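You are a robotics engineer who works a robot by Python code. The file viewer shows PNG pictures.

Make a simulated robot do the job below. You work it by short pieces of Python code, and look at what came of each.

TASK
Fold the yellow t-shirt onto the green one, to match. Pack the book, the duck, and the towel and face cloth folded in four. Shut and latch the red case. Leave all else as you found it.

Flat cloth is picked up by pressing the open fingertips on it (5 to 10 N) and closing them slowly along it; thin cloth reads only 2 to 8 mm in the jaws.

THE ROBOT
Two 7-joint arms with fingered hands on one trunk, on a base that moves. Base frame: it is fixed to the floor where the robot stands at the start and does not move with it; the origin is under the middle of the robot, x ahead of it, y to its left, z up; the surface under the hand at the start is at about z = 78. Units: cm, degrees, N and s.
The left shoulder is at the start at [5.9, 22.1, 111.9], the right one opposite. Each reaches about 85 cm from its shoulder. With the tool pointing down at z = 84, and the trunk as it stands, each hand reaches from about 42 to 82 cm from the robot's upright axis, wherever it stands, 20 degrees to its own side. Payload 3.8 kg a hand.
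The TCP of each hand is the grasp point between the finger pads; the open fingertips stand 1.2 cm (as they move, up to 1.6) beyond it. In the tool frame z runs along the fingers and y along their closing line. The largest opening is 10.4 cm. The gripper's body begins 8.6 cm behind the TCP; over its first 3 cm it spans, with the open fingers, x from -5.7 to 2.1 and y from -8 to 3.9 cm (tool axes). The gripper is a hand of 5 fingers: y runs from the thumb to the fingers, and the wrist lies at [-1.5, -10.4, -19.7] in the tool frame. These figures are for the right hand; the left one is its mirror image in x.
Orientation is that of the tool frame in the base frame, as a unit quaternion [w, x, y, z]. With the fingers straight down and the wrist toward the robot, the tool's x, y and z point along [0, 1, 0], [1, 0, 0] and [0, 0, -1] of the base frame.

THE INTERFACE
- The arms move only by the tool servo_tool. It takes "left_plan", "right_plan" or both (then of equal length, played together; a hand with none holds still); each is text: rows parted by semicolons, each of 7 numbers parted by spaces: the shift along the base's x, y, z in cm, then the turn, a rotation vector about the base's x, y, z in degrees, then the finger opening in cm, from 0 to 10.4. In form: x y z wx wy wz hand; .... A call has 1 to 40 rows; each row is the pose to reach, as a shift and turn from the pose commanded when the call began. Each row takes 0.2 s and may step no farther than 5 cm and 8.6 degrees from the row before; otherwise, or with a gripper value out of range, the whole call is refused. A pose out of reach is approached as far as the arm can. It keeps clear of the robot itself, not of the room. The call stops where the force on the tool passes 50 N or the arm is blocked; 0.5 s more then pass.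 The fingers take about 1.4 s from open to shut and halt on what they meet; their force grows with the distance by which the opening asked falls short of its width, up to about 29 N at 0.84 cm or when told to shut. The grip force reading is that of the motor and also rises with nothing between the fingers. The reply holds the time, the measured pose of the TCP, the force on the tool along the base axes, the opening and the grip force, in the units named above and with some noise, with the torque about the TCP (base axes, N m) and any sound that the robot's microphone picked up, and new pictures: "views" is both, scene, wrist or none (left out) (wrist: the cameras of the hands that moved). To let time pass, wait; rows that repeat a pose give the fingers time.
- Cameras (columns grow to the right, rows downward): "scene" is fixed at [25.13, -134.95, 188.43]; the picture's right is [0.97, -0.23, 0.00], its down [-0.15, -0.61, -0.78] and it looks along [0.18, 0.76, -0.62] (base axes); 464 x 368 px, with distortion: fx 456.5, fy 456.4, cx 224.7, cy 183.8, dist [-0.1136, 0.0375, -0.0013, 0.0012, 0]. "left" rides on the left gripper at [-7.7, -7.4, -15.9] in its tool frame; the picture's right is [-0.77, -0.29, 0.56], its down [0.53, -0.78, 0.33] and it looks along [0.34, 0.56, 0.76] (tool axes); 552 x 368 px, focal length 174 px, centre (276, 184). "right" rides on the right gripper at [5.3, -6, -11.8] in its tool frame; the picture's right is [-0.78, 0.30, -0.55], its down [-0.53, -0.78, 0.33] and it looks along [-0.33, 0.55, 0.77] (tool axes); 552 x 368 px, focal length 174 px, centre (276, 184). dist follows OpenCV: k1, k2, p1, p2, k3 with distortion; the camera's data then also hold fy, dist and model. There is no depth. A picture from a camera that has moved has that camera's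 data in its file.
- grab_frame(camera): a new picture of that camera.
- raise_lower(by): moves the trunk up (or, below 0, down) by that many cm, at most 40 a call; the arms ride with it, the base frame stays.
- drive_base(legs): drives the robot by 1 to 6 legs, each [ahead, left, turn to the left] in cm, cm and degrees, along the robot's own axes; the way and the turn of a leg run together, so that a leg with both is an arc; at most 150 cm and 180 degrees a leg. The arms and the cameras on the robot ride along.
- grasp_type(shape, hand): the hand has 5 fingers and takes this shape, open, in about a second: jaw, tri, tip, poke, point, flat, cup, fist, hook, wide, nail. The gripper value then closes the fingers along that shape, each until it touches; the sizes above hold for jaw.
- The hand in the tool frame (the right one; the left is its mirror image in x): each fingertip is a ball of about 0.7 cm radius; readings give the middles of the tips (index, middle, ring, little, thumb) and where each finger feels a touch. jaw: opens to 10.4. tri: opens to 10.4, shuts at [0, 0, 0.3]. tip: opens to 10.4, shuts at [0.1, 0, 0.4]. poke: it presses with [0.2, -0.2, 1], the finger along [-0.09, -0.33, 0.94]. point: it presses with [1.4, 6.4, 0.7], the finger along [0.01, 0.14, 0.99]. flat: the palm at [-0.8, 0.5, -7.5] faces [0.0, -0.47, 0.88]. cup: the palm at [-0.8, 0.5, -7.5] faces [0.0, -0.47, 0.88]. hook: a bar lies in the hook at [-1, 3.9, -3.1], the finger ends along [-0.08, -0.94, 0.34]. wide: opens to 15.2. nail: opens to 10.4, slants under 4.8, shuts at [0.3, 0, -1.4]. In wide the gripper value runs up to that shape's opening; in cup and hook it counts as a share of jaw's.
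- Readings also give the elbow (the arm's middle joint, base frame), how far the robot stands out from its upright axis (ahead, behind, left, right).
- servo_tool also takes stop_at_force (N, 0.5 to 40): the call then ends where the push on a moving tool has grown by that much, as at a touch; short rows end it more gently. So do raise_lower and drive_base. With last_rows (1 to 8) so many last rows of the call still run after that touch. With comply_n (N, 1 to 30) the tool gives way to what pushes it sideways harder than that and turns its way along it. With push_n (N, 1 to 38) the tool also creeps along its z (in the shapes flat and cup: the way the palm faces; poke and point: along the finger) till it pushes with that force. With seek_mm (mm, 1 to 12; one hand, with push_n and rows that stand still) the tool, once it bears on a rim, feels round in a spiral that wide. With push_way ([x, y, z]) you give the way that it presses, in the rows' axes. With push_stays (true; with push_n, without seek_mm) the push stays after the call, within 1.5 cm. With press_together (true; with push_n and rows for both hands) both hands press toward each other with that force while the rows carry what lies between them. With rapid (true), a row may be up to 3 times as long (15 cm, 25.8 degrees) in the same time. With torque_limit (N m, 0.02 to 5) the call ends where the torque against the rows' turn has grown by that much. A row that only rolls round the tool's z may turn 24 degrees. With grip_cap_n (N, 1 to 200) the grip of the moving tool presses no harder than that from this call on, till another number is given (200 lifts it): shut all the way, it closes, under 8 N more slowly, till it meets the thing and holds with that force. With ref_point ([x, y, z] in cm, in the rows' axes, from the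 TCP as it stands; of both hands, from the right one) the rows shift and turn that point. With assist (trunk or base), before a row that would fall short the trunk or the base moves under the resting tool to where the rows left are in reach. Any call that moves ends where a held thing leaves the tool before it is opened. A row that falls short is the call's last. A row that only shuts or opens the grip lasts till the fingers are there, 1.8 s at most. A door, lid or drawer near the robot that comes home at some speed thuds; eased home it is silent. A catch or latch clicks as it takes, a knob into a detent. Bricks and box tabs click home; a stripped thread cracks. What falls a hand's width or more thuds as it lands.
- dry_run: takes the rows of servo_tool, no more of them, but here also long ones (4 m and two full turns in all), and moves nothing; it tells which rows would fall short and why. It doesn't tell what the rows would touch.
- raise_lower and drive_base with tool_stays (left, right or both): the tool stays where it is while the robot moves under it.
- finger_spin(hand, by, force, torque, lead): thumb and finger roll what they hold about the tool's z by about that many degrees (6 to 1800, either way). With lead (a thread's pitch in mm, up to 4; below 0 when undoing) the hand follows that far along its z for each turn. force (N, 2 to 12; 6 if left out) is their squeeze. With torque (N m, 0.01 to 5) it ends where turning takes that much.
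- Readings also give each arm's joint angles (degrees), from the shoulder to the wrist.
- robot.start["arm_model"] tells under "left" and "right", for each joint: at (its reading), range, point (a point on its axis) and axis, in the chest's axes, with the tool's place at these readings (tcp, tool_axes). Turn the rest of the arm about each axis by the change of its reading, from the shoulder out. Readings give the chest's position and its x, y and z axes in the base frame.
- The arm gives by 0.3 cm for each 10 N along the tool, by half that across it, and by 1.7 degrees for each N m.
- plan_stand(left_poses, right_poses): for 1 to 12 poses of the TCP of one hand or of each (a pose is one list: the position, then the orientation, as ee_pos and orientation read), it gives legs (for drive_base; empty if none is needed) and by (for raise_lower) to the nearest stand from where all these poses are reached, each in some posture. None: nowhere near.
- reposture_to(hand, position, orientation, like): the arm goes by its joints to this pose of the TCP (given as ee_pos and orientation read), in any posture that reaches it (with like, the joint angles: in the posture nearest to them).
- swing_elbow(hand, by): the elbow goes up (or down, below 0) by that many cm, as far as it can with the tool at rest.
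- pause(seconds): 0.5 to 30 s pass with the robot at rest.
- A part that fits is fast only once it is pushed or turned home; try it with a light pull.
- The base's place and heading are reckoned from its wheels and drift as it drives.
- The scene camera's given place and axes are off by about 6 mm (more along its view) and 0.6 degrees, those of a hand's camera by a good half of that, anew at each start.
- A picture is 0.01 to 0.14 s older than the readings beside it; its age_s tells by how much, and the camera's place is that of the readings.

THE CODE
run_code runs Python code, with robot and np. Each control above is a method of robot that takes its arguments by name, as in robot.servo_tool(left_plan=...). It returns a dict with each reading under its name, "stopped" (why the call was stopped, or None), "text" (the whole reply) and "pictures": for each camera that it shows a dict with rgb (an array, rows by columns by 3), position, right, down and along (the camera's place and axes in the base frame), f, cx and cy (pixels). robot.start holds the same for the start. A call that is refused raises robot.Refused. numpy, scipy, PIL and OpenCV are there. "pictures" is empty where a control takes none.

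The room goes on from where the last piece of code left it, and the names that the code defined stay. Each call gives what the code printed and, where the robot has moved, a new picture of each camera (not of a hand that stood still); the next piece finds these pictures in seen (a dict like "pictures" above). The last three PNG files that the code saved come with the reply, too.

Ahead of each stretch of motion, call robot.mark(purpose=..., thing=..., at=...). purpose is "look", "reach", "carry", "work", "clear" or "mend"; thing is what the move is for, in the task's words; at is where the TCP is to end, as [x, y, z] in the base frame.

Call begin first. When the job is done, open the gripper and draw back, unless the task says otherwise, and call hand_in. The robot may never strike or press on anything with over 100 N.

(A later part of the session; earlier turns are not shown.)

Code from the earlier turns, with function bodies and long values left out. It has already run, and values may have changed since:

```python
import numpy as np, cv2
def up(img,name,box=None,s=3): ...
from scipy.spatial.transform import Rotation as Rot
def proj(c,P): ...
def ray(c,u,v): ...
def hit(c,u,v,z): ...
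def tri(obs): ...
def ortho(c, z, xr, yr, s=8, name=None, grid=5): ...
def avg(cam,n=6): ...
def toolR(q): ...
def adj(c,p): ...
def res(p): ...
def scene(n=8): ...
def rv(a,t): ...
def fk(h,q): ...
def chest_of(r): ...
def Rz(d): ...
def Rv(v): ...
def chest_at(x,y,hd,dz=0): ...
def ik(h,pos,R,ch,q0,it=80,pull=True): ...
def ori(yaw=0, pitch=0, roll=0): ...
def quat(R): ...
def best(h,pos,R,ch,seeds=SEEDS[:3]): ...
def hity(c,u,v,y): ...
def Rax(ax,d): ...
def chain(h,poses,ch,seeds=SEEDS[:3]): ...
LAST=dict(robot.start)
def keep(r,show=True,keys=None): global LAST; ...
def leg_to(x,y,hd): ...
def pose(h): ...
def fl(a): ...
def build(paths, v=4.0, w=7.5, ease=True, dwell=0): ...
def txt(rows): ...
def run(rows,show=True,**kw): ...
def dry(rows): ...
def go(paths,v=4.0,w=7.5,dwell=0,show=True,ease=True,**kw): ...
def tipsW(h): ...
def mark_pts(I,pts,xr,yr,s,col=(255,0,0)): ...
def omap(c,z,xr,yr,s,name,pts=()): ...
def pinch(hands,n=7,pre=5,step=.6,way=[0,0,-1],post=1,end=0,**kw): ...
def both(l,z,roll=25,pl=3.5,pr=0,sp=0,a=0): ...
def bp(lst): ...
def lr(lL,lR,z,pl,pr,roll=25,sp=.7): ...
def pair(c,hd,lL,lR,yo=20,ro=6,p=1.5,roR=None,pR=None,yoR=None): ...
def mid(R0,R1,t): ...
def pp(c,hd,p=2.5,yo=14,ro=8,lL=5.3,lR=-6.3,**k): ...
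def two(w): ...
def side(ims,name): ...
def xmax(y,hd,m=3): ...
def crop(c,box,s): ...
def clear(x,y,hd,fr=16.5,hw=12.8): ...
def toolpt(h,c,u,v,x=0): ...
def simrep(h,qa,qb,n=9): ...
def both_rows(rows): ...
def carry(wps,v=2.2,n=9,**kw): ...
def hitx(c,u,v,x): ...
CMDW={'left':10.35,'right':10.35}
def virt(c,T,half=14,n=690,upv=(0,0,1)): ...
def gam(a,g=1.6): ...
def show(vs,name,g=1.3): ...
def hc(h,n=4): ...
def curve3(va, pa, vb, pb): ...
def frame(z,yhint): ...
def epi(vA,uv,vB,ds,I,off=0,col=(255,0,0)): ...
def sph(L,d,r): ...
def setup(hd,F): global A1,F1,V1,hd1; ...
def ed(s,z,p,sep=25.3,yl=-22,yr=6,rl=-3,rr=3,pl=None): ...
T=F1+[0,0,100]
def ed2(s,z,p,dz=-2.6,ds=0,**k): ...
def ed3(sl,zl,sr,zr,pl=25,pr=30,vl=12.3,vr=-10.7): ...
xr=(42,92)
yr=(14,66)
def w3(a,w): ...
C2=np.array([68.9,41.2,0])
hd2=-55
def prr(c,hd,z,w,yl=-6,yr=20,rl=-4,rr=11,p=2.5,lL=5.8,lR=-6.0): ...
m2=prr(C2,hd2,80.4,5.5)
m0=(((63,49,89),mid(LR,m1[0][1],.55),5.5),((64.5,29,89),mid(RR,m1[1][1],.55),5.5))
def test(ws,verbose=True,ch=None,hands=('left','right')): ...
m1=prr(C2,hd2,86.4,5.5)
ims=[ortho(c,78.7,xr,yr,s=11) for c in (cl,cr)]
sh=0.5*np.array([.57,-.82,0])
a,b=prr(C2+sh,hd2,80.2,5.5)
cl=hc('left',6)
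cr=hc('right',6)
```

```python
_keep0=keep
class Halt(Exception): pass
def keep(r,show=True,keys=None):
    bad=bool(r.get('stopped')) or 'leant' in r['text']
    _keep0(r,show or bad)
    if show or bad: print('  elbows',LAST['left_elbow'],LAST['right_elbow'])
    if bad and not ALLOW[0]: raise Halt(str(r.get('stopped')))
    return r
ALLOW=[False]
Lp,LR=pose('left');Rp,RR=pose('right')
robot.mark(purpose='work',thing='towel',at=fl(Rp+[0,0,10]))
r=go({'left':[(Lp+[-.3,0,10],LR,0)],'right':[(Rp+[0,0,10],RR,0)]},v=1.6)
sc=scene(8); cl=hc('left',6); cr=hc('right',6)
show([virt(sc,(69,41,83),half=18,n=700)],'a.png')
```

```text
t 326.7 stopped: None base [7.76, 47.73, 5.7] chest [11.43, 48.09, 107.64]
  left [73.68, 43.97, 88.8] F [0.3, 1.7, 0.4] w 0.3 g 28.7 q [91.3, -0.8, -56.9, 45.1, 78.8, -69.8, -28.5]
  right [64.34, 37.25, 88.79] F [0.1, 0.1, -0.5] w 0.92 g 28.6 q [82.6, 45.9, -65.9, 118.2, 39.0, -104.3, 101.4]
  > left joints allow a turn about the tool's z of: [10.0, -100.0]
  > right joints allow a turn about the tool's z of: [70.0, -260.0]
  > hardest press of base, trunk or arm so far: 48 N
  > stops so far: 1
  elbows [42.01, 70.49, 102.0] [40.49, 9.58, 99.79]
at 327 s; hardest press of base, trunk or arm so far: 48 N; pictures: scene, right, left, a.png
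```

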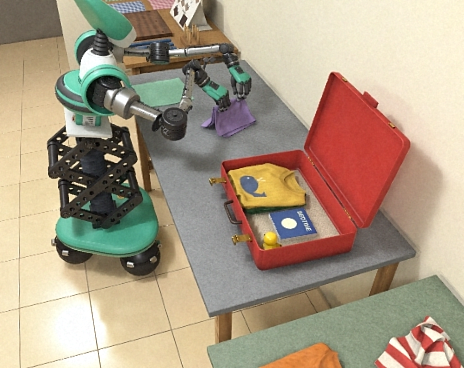

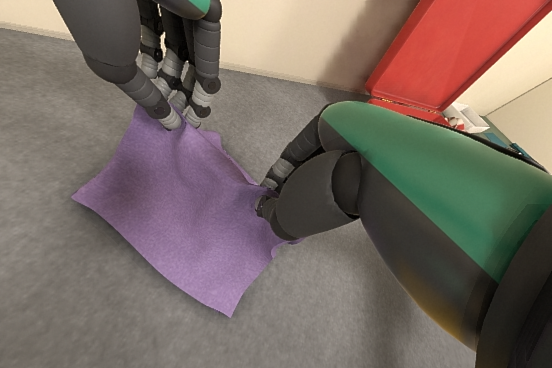

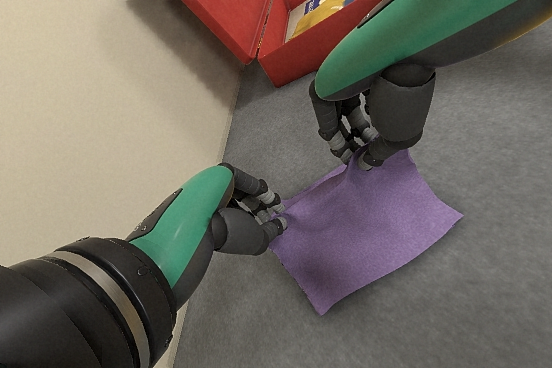

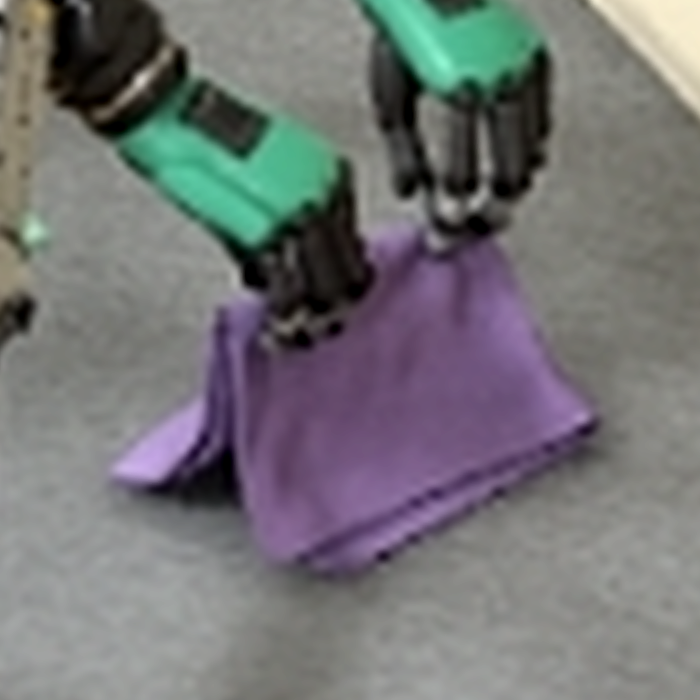

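```python
def pq(c,hd,p=10,w=0,t=1.0,sep=11.6):
    k=lambda a,b:a+(b-a)*t
    v=Rz(hd)@np.array([0,1.,0]);c=np.array(c,float)
    return (c+sep/2*v,ori(hd+k(-6,-25),p,k(-4,-15)),w),(c-sep/2*v,ori(hd+k(20,2),p,k(11,0)),w)
ws=[pq((69,41,97),-52,p=4,t=.05),pq((68.5,46,103),-25,p=10,t=.5),pq((68,51,106),5.5,p=14)]
print(test(ws))
rows=build(two(ws),v=2.6,w=5.5);_=dry(rows)
print(clear(12.5,-29,2),leg_to(12.5,-29,2))
```

```text
left [73.6 44.6 97. ] [101.   1. -61.  45.  87. -72. -24.] 0.0 24 elbow [ 42.  72. 107.]
left [ 71.   51.3 103. ] [ 99.  22. -60.  75.  84. -69.   5.] 0.0 45 elbow [ 40.  82. 106.]
left [ 67.4  56.8 106. ] [100.  39. -60.  98.  75. -67.  36.] 0.0 46 elbow [ 36.  89. 107.]
right [64.4 37.4 97. ] [116.  48. -89. 117.  60. -98. 106.] 0.0 17 elbow [ 40.   9. 112.]
right [ 66.   40.7 103. ] [123.  44. -88. 112.  62. -91.  86.] 0.0 24 elbow [ 41.  10. 114.]
right [ 68.6  45.2 106. ] [119.  40. -81. 105.  61. -82.  63.] 0.0 33 elbow [ 42.  12. 113.]
[24. 45. 46. 17. 24. 33.]
dry 12 rows: every row is in reach
left fingertips at the last pose, as now bent (base frame): [[68.3, 55.4, 106.1], [68.8, 57.4, 105.6], [69.0, 59.1, 105.4], [69.5, 60.7, 106.3], [66.9, 56.5, 106.0]]
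right fingertips at the last pose, as now bent (base frame): [[69.9, 45.6, 106.0], [69.9, 44.4, 106.0], [69.5, 42.6, 106.3], [69.8, 41.0, 107.4], [68.2, 45.2, 105.9]]
5.979377224198006 [-0.42, -76.89, -3.7]
at 327 s; hardest press of base, trunk or arm so far: 48 N; pictures: scene
```

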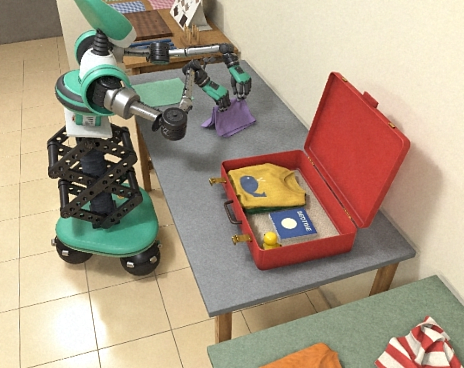

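```python
robot.mark(purpose='carry',thing='towel',at=[71.5,-39.3,82.8])
r=run(rows)
r=keep(robot.drive_base(legs=[leg_to(12.5,-31,2.5)]))
sc=scene(8); cl=hc('left',6); cr=hc('right',6)
xr=(52,96);yr=(-52,-12)
side([ortho(c,z,xr,yr,s=11) for c in (cl,cr) for z in (80,87.3)],'a.png')
```

```text
t 329.8 stopped: None base [7.76, 47.73, 5.7] chest [11.42, 48.09, 107.64]
  left [67.41, 56.77, 105.96] F [0.8, 0.2, -0.2] w 0.21 g 28.9 q [90.9, 33.7, -48.3, 97.8, 68.1, -74.1, 33.2]
  right [68.6, 45.23, 105.96] F [-0.3, 1.0, -0.4] w 0.69 g 28.7 q [103.6, 36.2, -63.3, 104.8, 50.9, -90.7, 56.7]
  > left joints allow a turn about the tool's z of: [110.0, -130.0]
  > right joints allow a turn about the tool's z of: [130.0, -140.0]
  > hardest press of base, trunk or arm so far: 48 N
  > stops so far: 1
  elbows [36.81, 87.29, 103.0] [43.99, 14.0, 108.0]
t 334.7 stopped: None base [11.58, -32.15, 3.0] chest [16.0, -31.72, 107.63]
  left [72.39, -25.68, 105.97] F [0.7, 0.5, -0.2] w 0.23 g 28.7 q [91.0, 33.6, -48.3, 97.4, 68.3, -74.2, 32.6]
  right [72.93, -37.29, 106.01] F [-0.2, 0.5, -0.4] w 0.55 g 29.1 q [103.6, 36.2, -63.2, 104.9, 50.8, -90.8, 57.0]
  > hardest press of base, trunk or arm so far: 48 N
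  > stops so far: 1
  elbows [43.19, 6.19, 102.99] [46.9, -67.29, 108.01]
at 336 s; hardest press of base, trunk or arm so far: 48 N; pictures: scene, right, left, a.png
```

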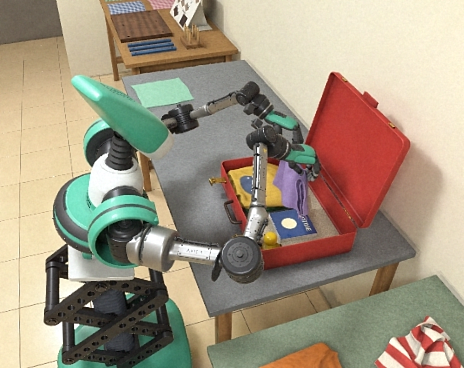

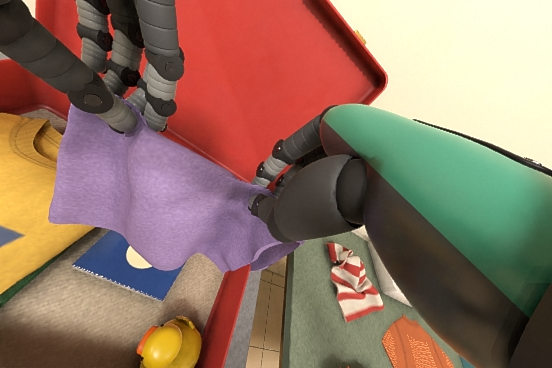

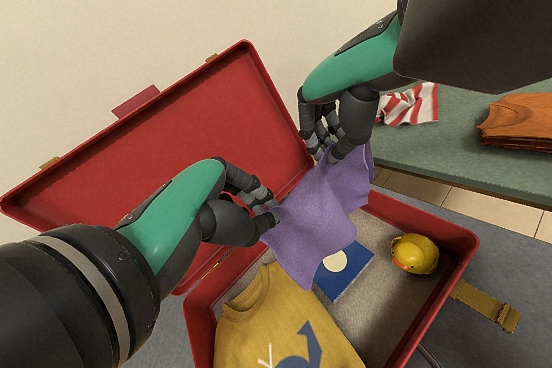

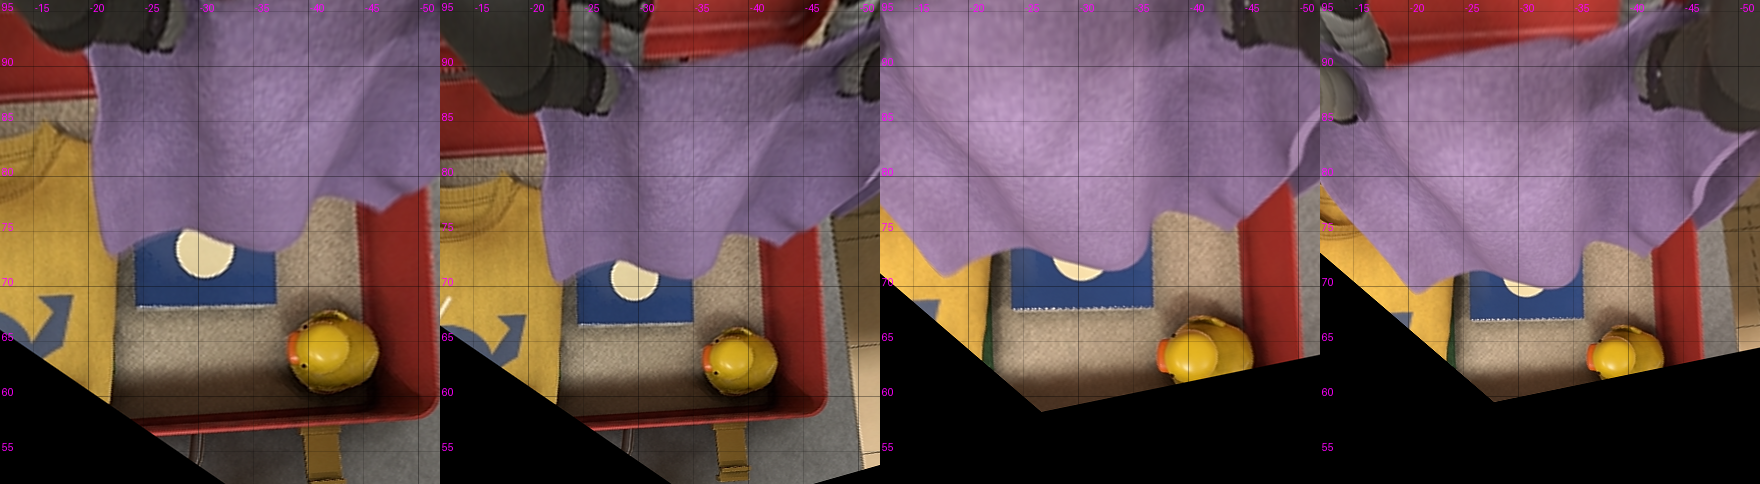

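```python
up(cl['rgb'],'a.png',box=(170,110,500,368),s=4);up(cr['rgb'],'b.png',box=(0,60,330,368),s=4)
show([virt(sc,(76,-31,93),half=22,n=800)],'c.png')
print(tri([(cl,311,289),(cr,50,221)]))
```

```text
(array([ 67.96525601, -23.52977331,  94.3327165 ]), [0.1359507019915269, 0.13595070199152906])
at 336 s; hardest press of base, trunk or arm so far: 48 N; pictures: a.png, b.png, c.png
```

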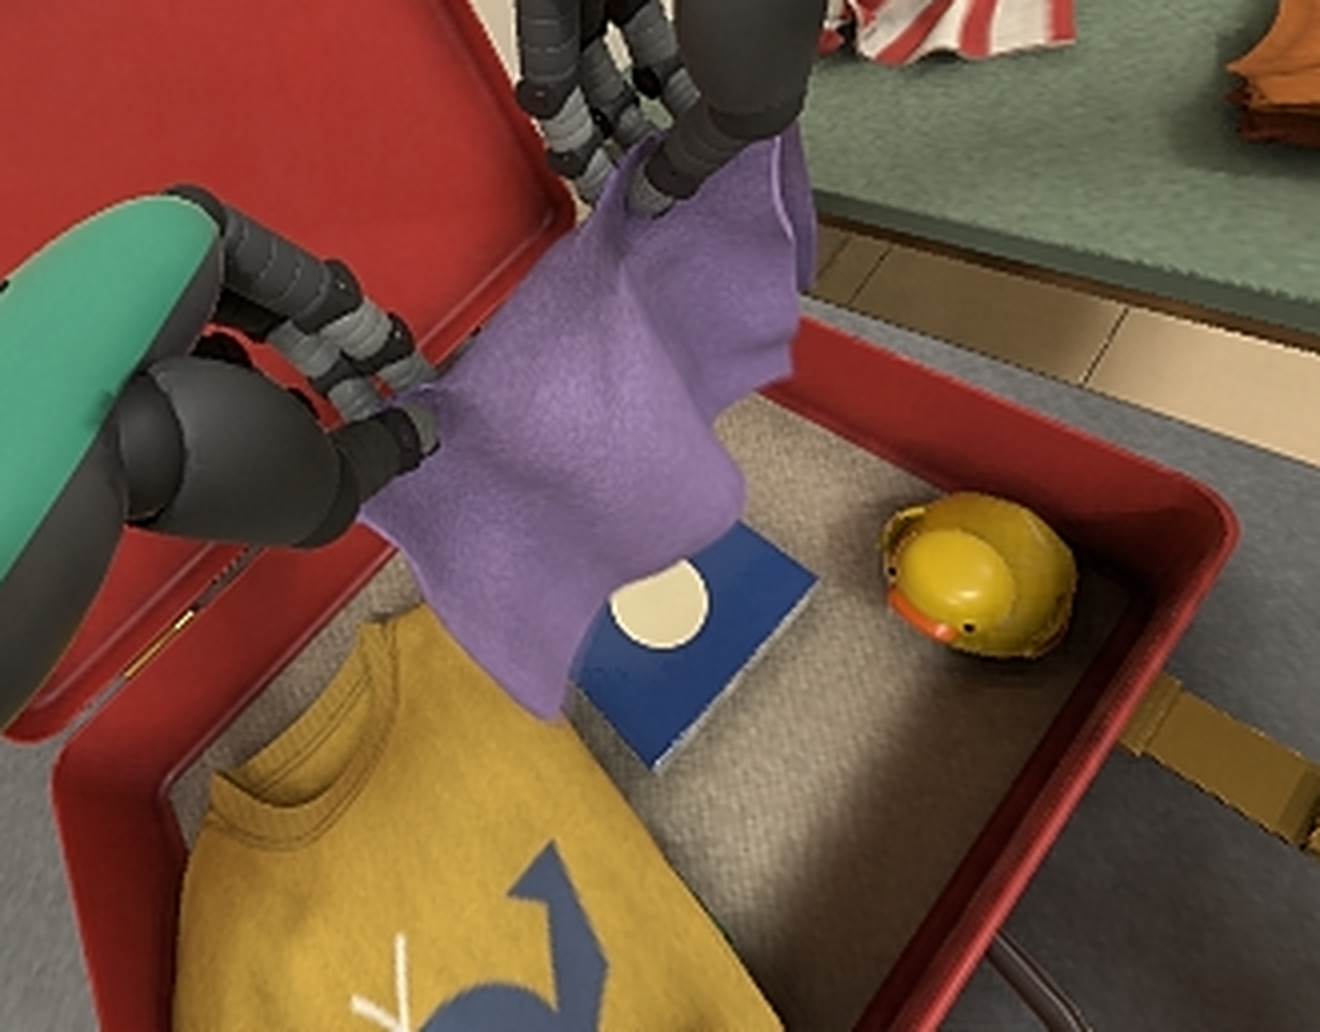

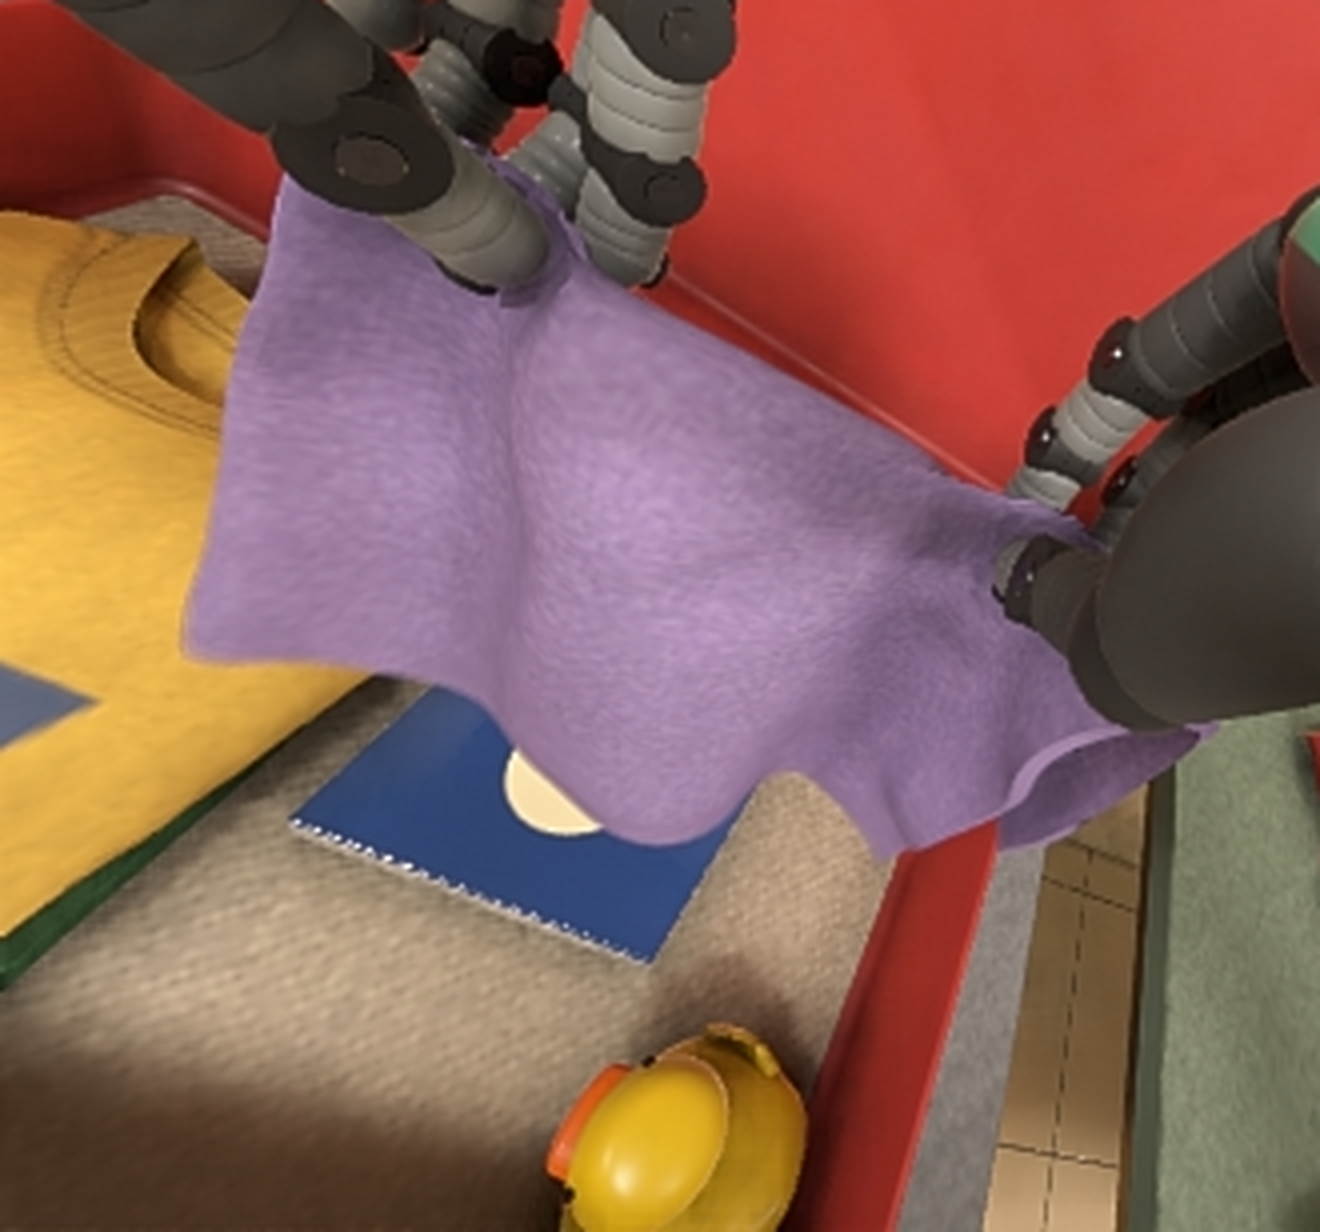

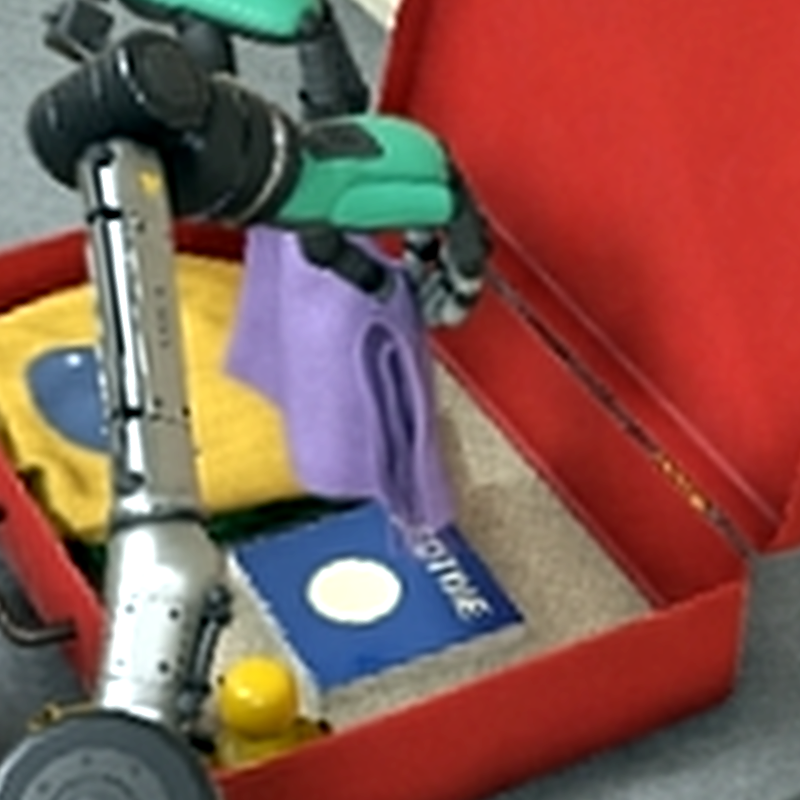

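```python
def elbows(rows,every=3):
    ch=chest_of(LAST)
    for h,a in rows.items():
        p,R=pose(h);q=np.array(LAST[h+'_joint angles']);out=[]
        for i,row in enumerate(a):
            q,e,mg,P=ik(h,p+row[:3],Rot.from_rotvec(np.radians(row[3:6])).as_matrix()@R,ch,q,15,pull=False)
            if i%every==every-1 or i==len(a)-1: out.append(P[3].round(0).astype(int).tolist())
        print(h,'elbow',out,'q',q.round(0),'err',round(e,2))
yc=lambda x:-32.9+0.047*(x-72)
ws=[pq((71.6,yc(71.6),96.5),2.7,p=12),pq((72.6,yc(72.6),93),2.7,p=10),pq((78.2,yc(78.2),87.4),2.7,p=8),pq((84,yc(84),82.7),2.7,p=8)]
rows=build(two(ws),v=[2.6,2,1.8,1.6],w=5.5);_=dry(rows);elbows(rows)
print(hit(cl,183.7,307.5,87.3),hit(cl,478.7,241,87.3),hit(cl,170+200/4,110+625/4,87.3),hit(cl,170+810/4,110+322/4,87.3))
```

```text
dry 16 rows: every row is in reach
left fingertips at the last pose, as now bent (base frame): [[84.7, -27.8, 82.6], [85.1, -26.1, 82.3], [85.3, -24.2, 82.0], [85.9, -22.6, 82.9], [83.3, -26.8, 82.7]]
right fingertips at the last pose, as now bent (base frame): [[85.5, -36.9, 82.5], [85.5, -39.0, 82.6], [84.9, -40.7, 83.0], [85.2, -42.3, 84.0], [83.9, -37.4, 82.6]]
left elbow [[42, 7, 100], [41, 7, 98], [42, 5, 97], [43, 3, 96], [45, 0, 96], [45, -1, 97]] q [ 80.  19. -58.  62.  66. -52.  11.] err 0.0
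right elbow [[46, -70, 105], [45, -70, 103], [46, -69, 101], [47, -66, 100], [48, -64, 100], [48, -64, 100]] q [ 87.  28. -74.  77.  40. -63.  52.] err 0.0
[85.80718505  0.52658174 87.3       ] [ 58.38674627 -46.15935365  87.3       ] [87.55691369 -9.92360777 87.3       ] [ 74.76074541 -46.02438142  87.3       ]
at 338 s; hardest press of base, trunk or arm so far: 48 N; pictures: scene
```

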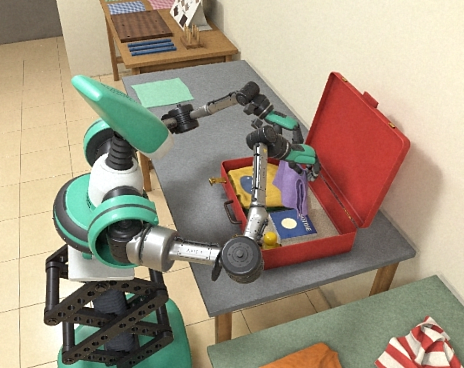

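```python
ws=[pq((71.2,yc(71.2),96.5),2.7,p=12),pq((72.2,yc(72.2),93),2.7,p=11),pq((77.8,yc(77.8),87.4),2.7,p=10),pq((83.2,yc(83.2),82.8),2.7,p=10)]
robot.mark(purpose='carry',thing='towel',at=fl(ws[-1][1][0]))
r=go(two(ws),v=[2.6,2,1.8,1.6],w=5.5)
sc=scene(8); cl=hc('left',6); cr=hc('right',6)
show([virt(sc,(78,-33,82),half=20,n=800)],'a.png')
```

```text
t 341.3 stopped: None base [11.58, -32.13, 3.0] chest [16.0, -31.66, 107.59]
  left [82.89, -26.47, 82.86] F [0.2, 0.4, 1.2] w 0.23 g 28.9 q [77.3, 21.4, -57.0, 67.2, 63.7, -50.4, 12.7]
  right [83.43, -38.06, 82.84] F [-0.5, 0.4, 0.0] w 0.55 g 29.1 q [85.7, 30.4, -74.3, 81.4, 37.1, -63.0, 54.7]
  > left joints allow a turn about the tool's z of: [40.0, -90.0]
  > right joints allow a turn about the tool's z of: [80.0, -90.0]
  > hardest press of base, trunk or arm so far: 48 N
  > stops so far: 1
  elbows [44.09, 0.31, 95.61] [47.17, -64.51, 99.19]
at 341 s; hardest press of base, trunk or arm so far: 48 N; pictures: scene, right, left, a.png
```

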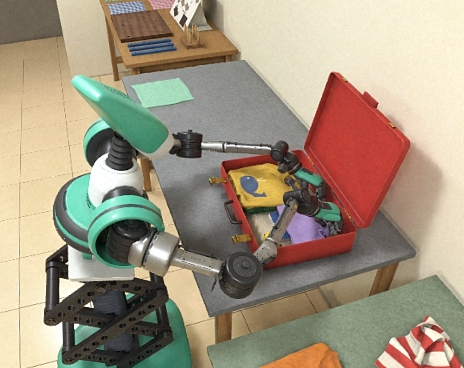

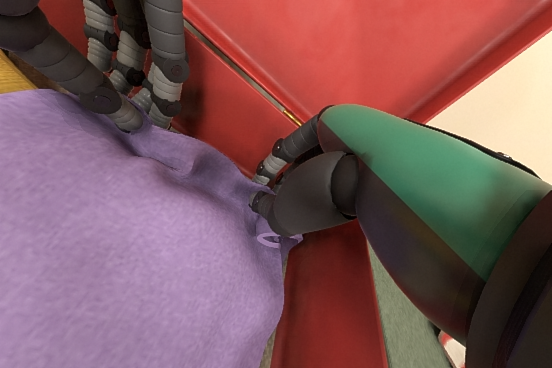

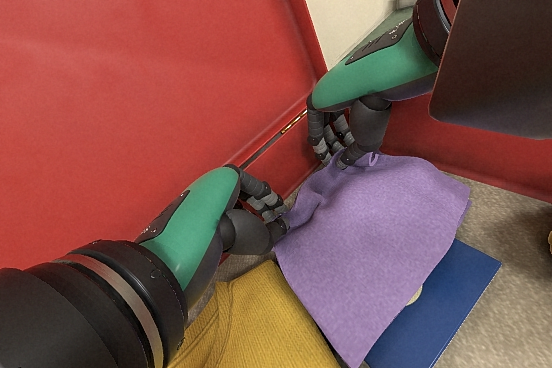

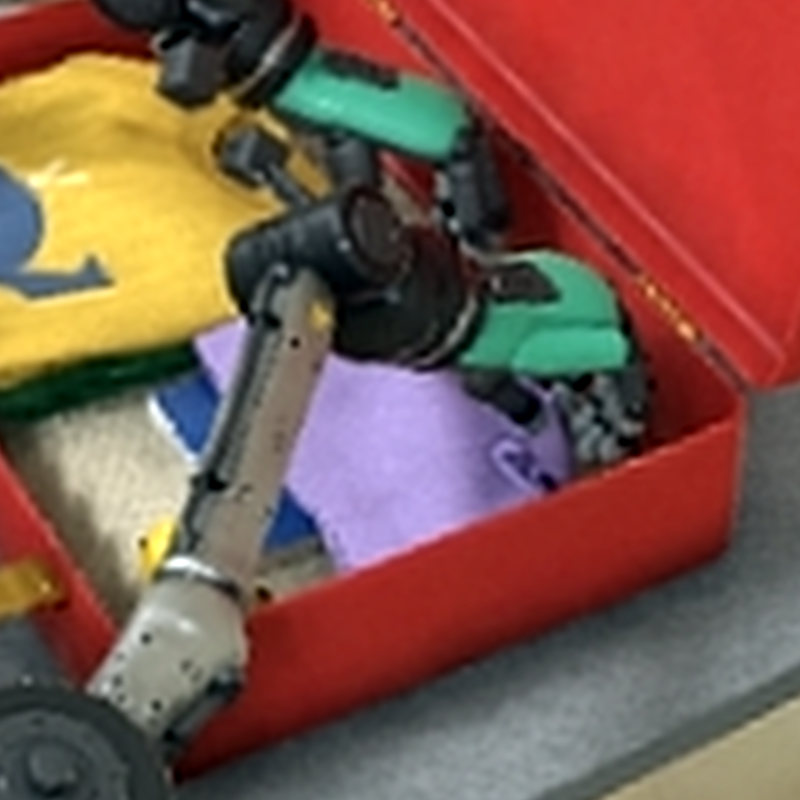

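```python
robot.mark(purpose='clear',thing='towel',at=[68,-38,101])
ws=[pq((83.2,yc(83.2),82.7),2.7,p=10,w=2.3),pq((83.2,yc(83.2),83.2),2.7,p=10,w=2.4),pq((83.0,yc(83),88),2.7,p=10,w=2.6),pq((77,-32,96),2.7,p=8,w=4.5,t=.75,sep=12),pq((68,-32,101),3,p=6,w=5.5,t=.45,sep=12.4)]
r=go(two(ws),v=[.2,.5,2,3.5,3.5],w=6)
sc=scene(8); cl=hc('left',6); cr=hc('right',6)
side([ortho(c,81.3,xr,yr,s=14) for c in (cl,cr,sc)],'a.png')
```

```text
t 344.8 stopped: None base [11.58, -32.13, 3.0] chest [15.98, -31.67, 107.66]
  left [67.67, -25.96, 101.01] F [0.3, 0.6, -0.1] w 5.34 g 0.2 q [91.0, 34.1, -54.6, 109.1, 58.6, -87.1, 52.0]
  right [68.33, -38.2, 101.0] F [0.0, 0.4, 0.0] w 5.36 g 0.1 q [96.3, 46.4, -60.1, 113.1, 64.2, -83.0, 51.3]
  > left joints allow a turn about the tool's z of: [140.0, -150.0]
  > right joints allow a turn about the tool's z of: [150.0, -170.0]
  > hardest press of base, trunk or arm so far: 48 N
  > stops so far: 1
  elbows [43.09, 6.3, 102.79] [43.99, -71.7, 105.38]
at 345 s; hardest press of base, trunk or arm so far: 48 N; pictures: scene, right, left, a.png
```

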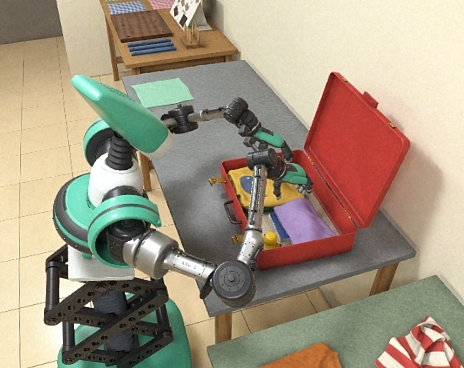

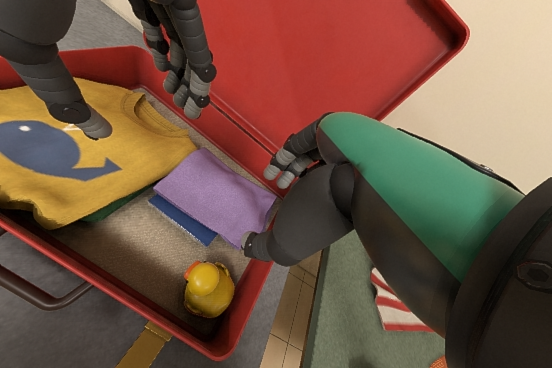

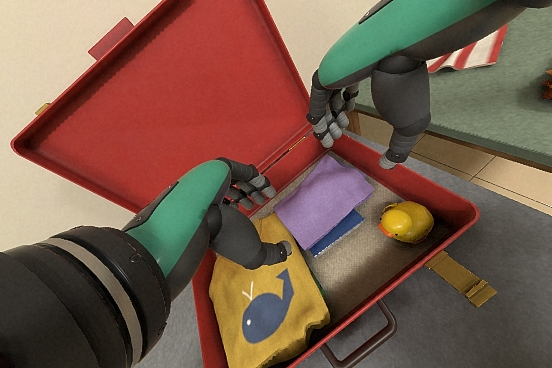

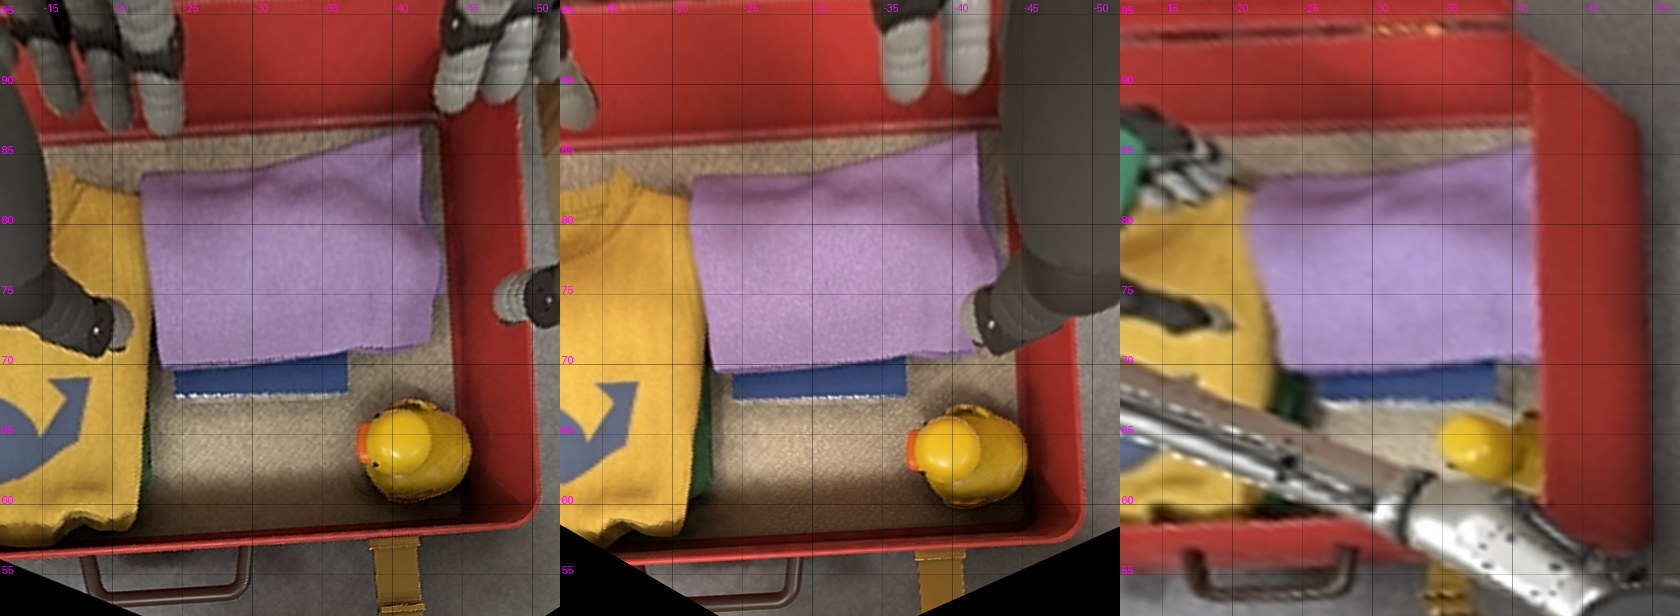

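```python
lg=leg_to(-13.5,70.7,8.7);print(lg)
robot.mark(purpose='reach',thing='face cloth',at=[43.5,70,79.3])
r=keep(robot.drive_base(legs=[lg]))
sc=scene(8); cl=hc('left',6); cr=hc('right',6)
xf=(20,66);yf=(54,100)
side([ortho(c,78.1,xf,yf,s=13) for c in (cl,cr,sc)],'a.png')
```

```text
[-14.47, 104.89, 5.7]
t 351.1 stopped: None base [-13.2, 71.53, 9.2] chest [-9.38, 72.14, 107.68]
  left [41.41, 83.22, 101.05] F [0.2, 0.5, -0.1] w 5.34 g 0.0 q [91.0, 34.1, -54.5, 109.1, 58.6, -87.1, 52.0]
  right [43.36, 71.04, 101.05] F [-0.1, 0.3, -0.1] w 5.36 g 0.0 q [96.3, 46.4, -60.1, 113.2, 64.3, -83.0, 51.3]
  > hardest press of base, trunk or arm so far: 48 N
  > stops so far: 1
  elbows [13.69, 112.7, 102.79] [22.61, 35.21, 105.41]
at 351 s; hardest press of base, trunk or arm so far: 48 N; pictures: scene, right, left, a.png
```

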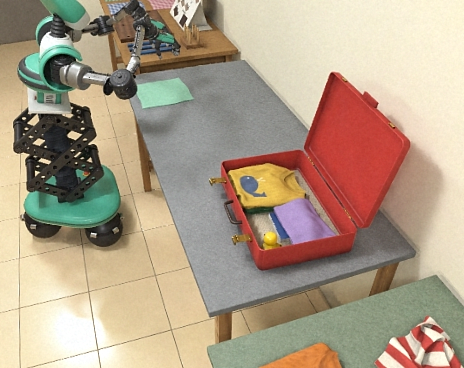

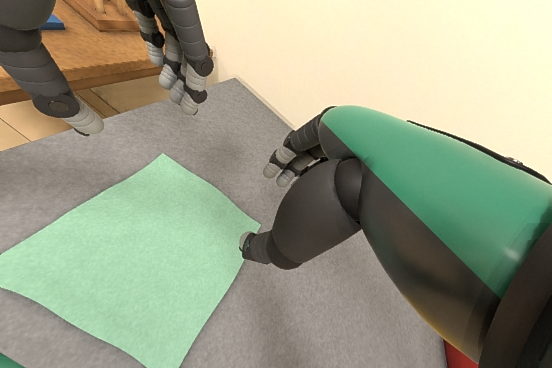

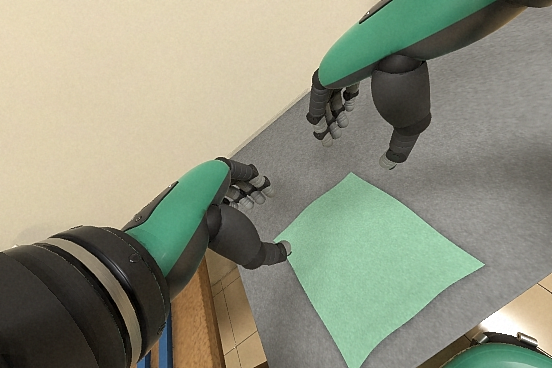

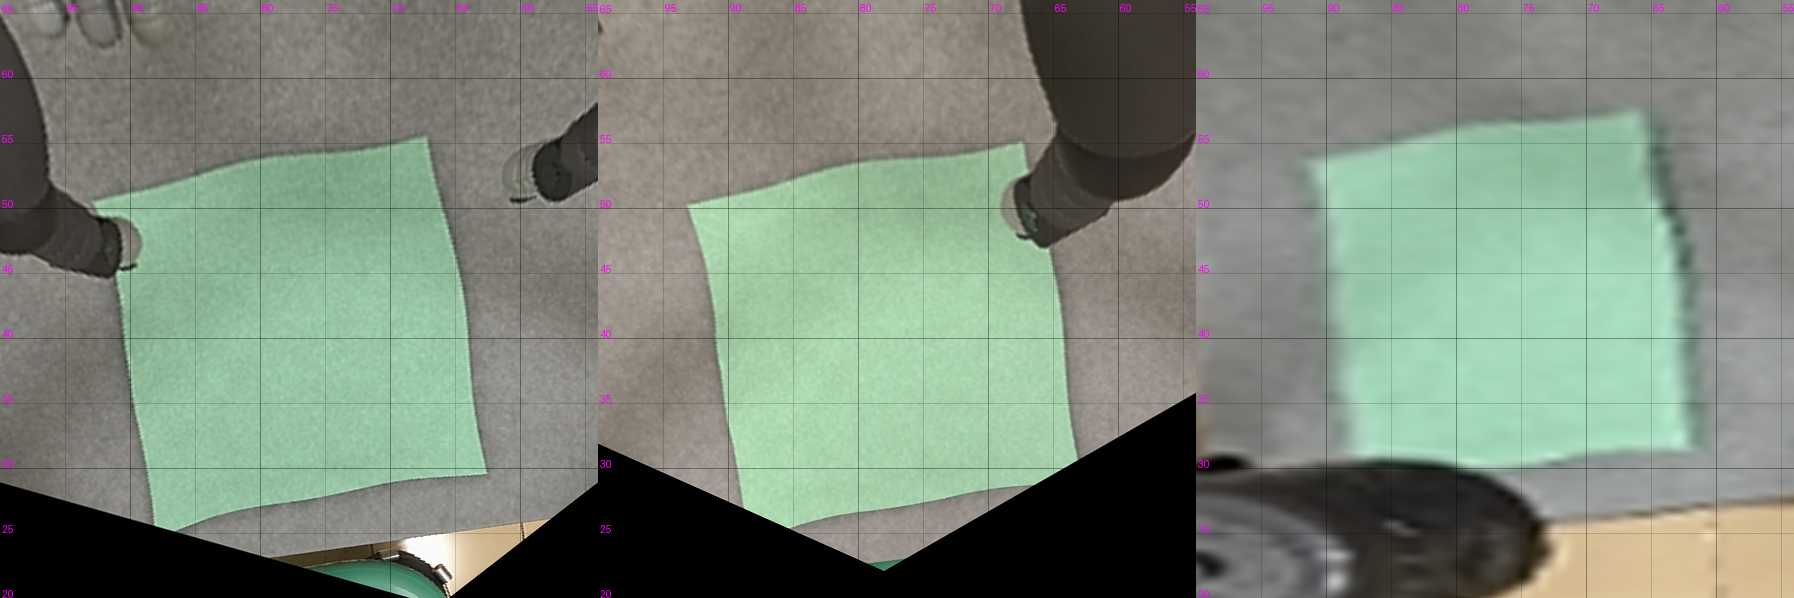

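```python
C3=np.array([40.3,77.9,0]);hd3=10.5
def ps(c,hd,z,w,p=2.5,l=6.6,yo=12,ro=7):
    return prr(c,hd,z,w,yl=-yo,yr=yo,rl=-ro,rr=ro,p=p,lL=l,lR=-l)
rows=build(two([ps(C3,hd3,86,5.2),ps(C3,hd3,79.9,5.2)]),v=[3.5,2.2]);_=dry(rows);elbows(rows)
robot.mark(purpose='reach',thing='face cloth',at=fl(ps(C3,hd3,79.1,5.2)[1][0]))
r=run(rows)
assert min(LAST['left_elbow'][2],LAST['right_elbow'][2])>88
r=pinch(['left','right'],n=7,pre=4)
cl=hc('left',6); cr=hc('right',6)
show([virt(cr,pose('left')[0],half=7,n=600),virt(cl,pose('right')[0],half=7,n=600)],'a.png')
```

```text
dry 9 rows: every row is in reach
left fingertips at the last pose, as now bent (base frame): [[42.5, 83.7, 79.7], [42.7, 85.4, 79.5], [42.7, 87.1, 79.7], [42.9, 88.7, 80.7], [35.7, 84.5, 79.4]]
right fingertips at the last pose, as now bent (base frame): [[44.4, 73.3, 79.7], [45.1, 71.7, 79.5], [45.8, 70.3, 79.7], [46.6, 68.8, 80.7], [38.3, 70.0, 79.4]]
left elbow [[11, 115, 99], [9, 115, 96], [8, 115, 95]] q [ 70.  41. -68. 115.  37. -72.  61.] err 0.0
right elbow [[21, 34, 102], [20, 33, 99], [20, 33, 98]] q [ 75.  51. -73. 117.  44. -64.  57.] err 0.0
t 354.0 stopped: None base [-13.2, 71.51, 9.2] chest [-9.36, 72.09, 107.65]
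  left [39.13, 84.48, 79.93] F [0.3, 0.4, -0.1] w 5.29 g 0.1 q [69.6, 41.4, -66.7, 115.6, 36.9, -72.8, 60.6]
  right [41.49, 71.3, 79.88] F [0.1, 0.2, -0.1] w 5.24 g 0.2 q [74.5, 50.7, -71.4, 116.9, 44.1, -64.2, 57.0]
  > left joints allow a turn about the tool's z of: [210.0, -120.0]
  > right joints allow a turn about the tool's z of: [130.0, -200.0]
  > hardest press of base, trunk or arm so far: 48 N
  > stops so far: 1
  elbows [8.3, 114.8, 94.4] [19.38, 33.19, 97.48]
t 359.9 stopped: None base [-13.2, 71.51, 9.2] chest [-9.46, 72.07, 107.67]
  left [39.28, 84.29, 79.0] F [3.3, -3.0, 7.8] w 0.74 g 28.7 q [68.4, 41.1, -67.2, 114.8, 35.2, -71.1, 60.6]
  right [41.5, 71.49, 79.08] F [0.6, 3.6, 7.4] w 0.83 g 29.3 q [73.3, 50.3, -71.7, 116.3, 42.5, -62.9, 57.1]
  > left_mean force: [1.75, -0.77, 5.8]
  > right_mean force: [1.02, 1.9, 5.95]
  > left joints allow a turn about the tool's z of: [210.0, -120.0]
  > right joints allow a turn about the tool's z of: [130.0, -200.0]
  > hardest press of base, trunk or arm so far: 48 N
  > stops so far: 1
  elbows [8.19, 114.59, 93.89] [19.3, 33.29, 97.0]
at 360 s; hardest press of base, trunk or arm so far: 48 N; pictures: scene, right, left, a.png
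```

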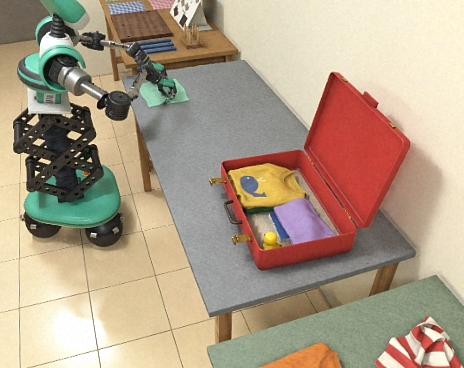

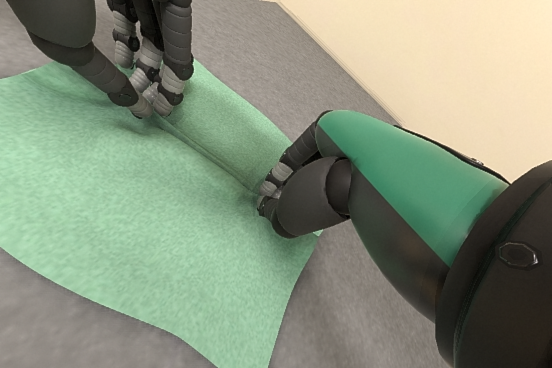

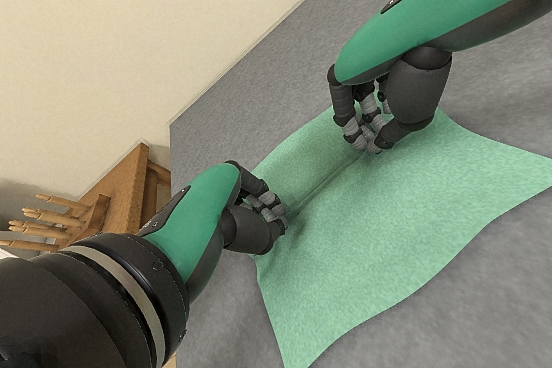

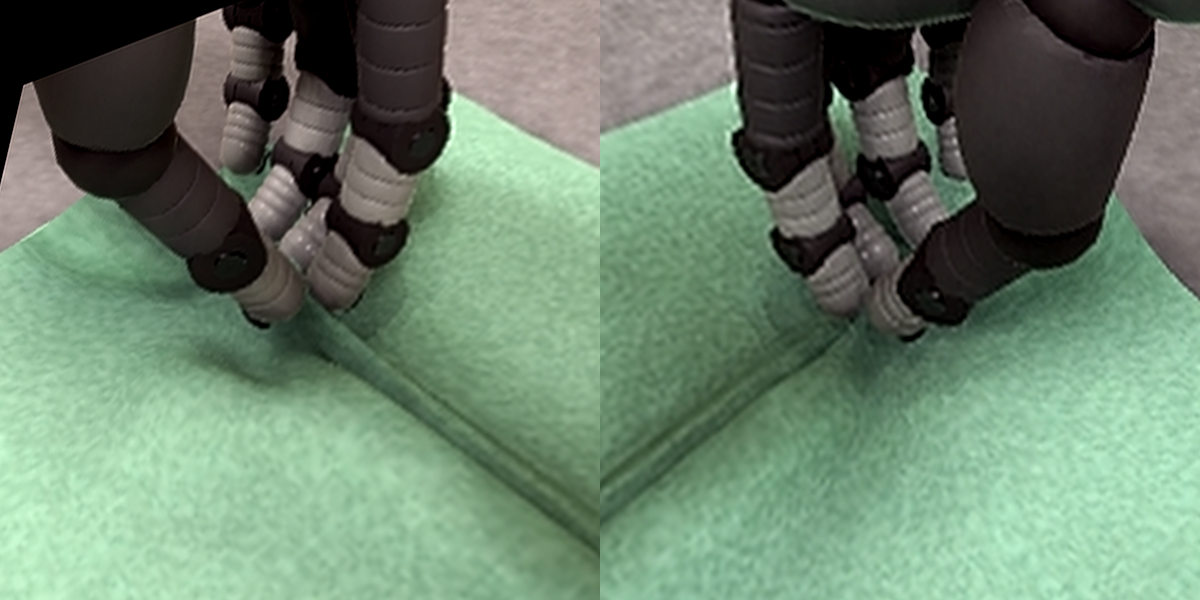

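```python
A3=Rz(hd3)@np.array([1.,0,0])
robot.mark(purpose='work',thing='face cloth',at=fl(ps(C3+[10,0,0],-3,80,0)[1][0]))
r=go(two([ps(C3,hd3,87,0,l=6.45),ps(C3+[-2.5,-0.5,0],-3,94.5,0,l=6.45)]),v=2.2,w=5)
sc=scene(8); cl=hc('left',6); cr=hc('right',6)
T=C3+[-2.5,0,88]
show([virt(sc,T+[2.3,-1.5,0],half=18,n=600),virt(cl,T,half=16,n=600,upv=(1,0,1)),virt(cr,T,half=16,n=600,upv=(1,0,1))],'a.png')
```

```text
t 362.2 stopped: stopped in row 9 (right hand): the held thing left the tool; the commanded pose is now the measured one base [-13.19, 71.51, 9.2] chest [-9.26, 72.08, 107.72]
  left [38.58, 84.11, 91.33] F [0.5, 0.5, -0.3] w 0.21 g 28.4 q [79.6, 40.4, -57.6, 116.7, 55.0, -81.5, 49.6]
  right [39.7, 71.02, 91.31] F [0.0, 0.3, -0.2] w 0.07 g 29.0 q [85.0, 48.7, -63.8, 123.2, 53.2, -83.9, 65.4]
  > left joints allow a turn about the tool's z of: [200.0, -150.0]
  > right joints allow a turn about the tool's z of: [120.0, -220.0]
  > hardest press of base, trunk or arm so far: 48 N
  > stops so far: 1
  > stopped in row 9 (right hand): the held thing left the tool; the commanded pose is now the measured one
  elbows [10.51, 114.9, 98.6] [21.29, 34.12, 101.19]
Traceback (most recent call last):
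  File "code131", line 3, in <module>
    r=go(two([ps(C3,hd3,87,0,l=6.45),ps(C3+[-2.5,-0.5,0],-3,94.5,0,l=6.45)]),v=2.2,w=5)
  File "code12", line 42, in go
    def go(paths,v=4.0,w=7.5,dwell=0,show=True,ease=True,**kw): return run(build(paths,v,w,ease,dwell),show,**kw)
                                                                       ~~~^^^^^^^^^^^^^^^^^^^^^^^^^^^^^^^^^^^^^^^
  File "code12", line 39, in run
    return keep(r,show)
  File "code122", line 7, in keep
    if bad and not ALLOW[0]: raise Halt(str(r.get('stopped')))
                             ^^^^^^^^^^^^^^^^^^^^^^^^^^^^^^^^^
Halt: stopped in row 9 (right hand): the held thing left the tool; the commanded pose is now the measured one
at 362 s; hardest press of base, trunk or arm so far: 48 N; pictures: scene, right, left
```

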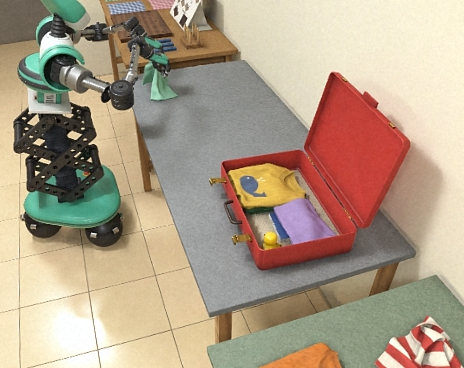

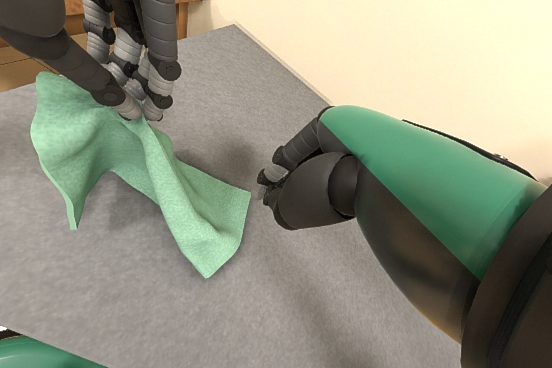

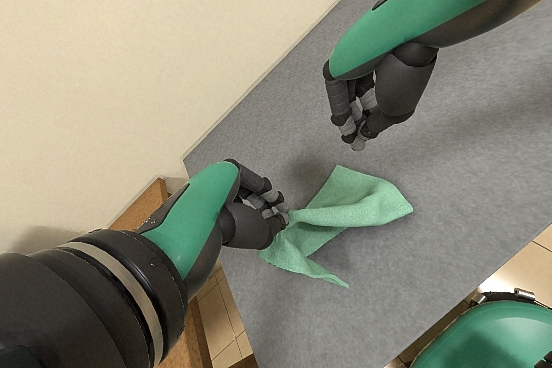

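```python
sc=scene(8); cl=hc('left',6); cr=hc('right',6)
T=np.array([39,79,84.])
v1=virt(sc,T+[2.3,-1.5,0],half=16,n=640);v2=virt(cl,T,half=15,n=640,upv=(1,0,1));v3=virt(cr,T,half=15,n=640,upv=(1,0,1))
show([v1,v2,v3],'a.png',g=1.0)
side([ortho(c,78.1,xf,yf,s=15) for c in (cl,cr)],'b.png')
print(tipsW('left').round(1),LAST['right_fingertips'])
```

```text
[[39.6 83.1 90.9]
 [39.5 85.1 91. ]
 [39.4 86.6 91. ]
 [39.9 88.3 92. ]
 [38.4 83.8 91.3]] [[0.82, 0.46, 0.27], [-1.11, 0.5, 0.2], [-2.76, 0.43, 0.08], [-4.34, 0.54, -1.25], [-0.01, 0.8, -0.28]]
at 364 s; hardest press of base, trunk or arm so far: 48 N; pictures: a.png, b.png
```

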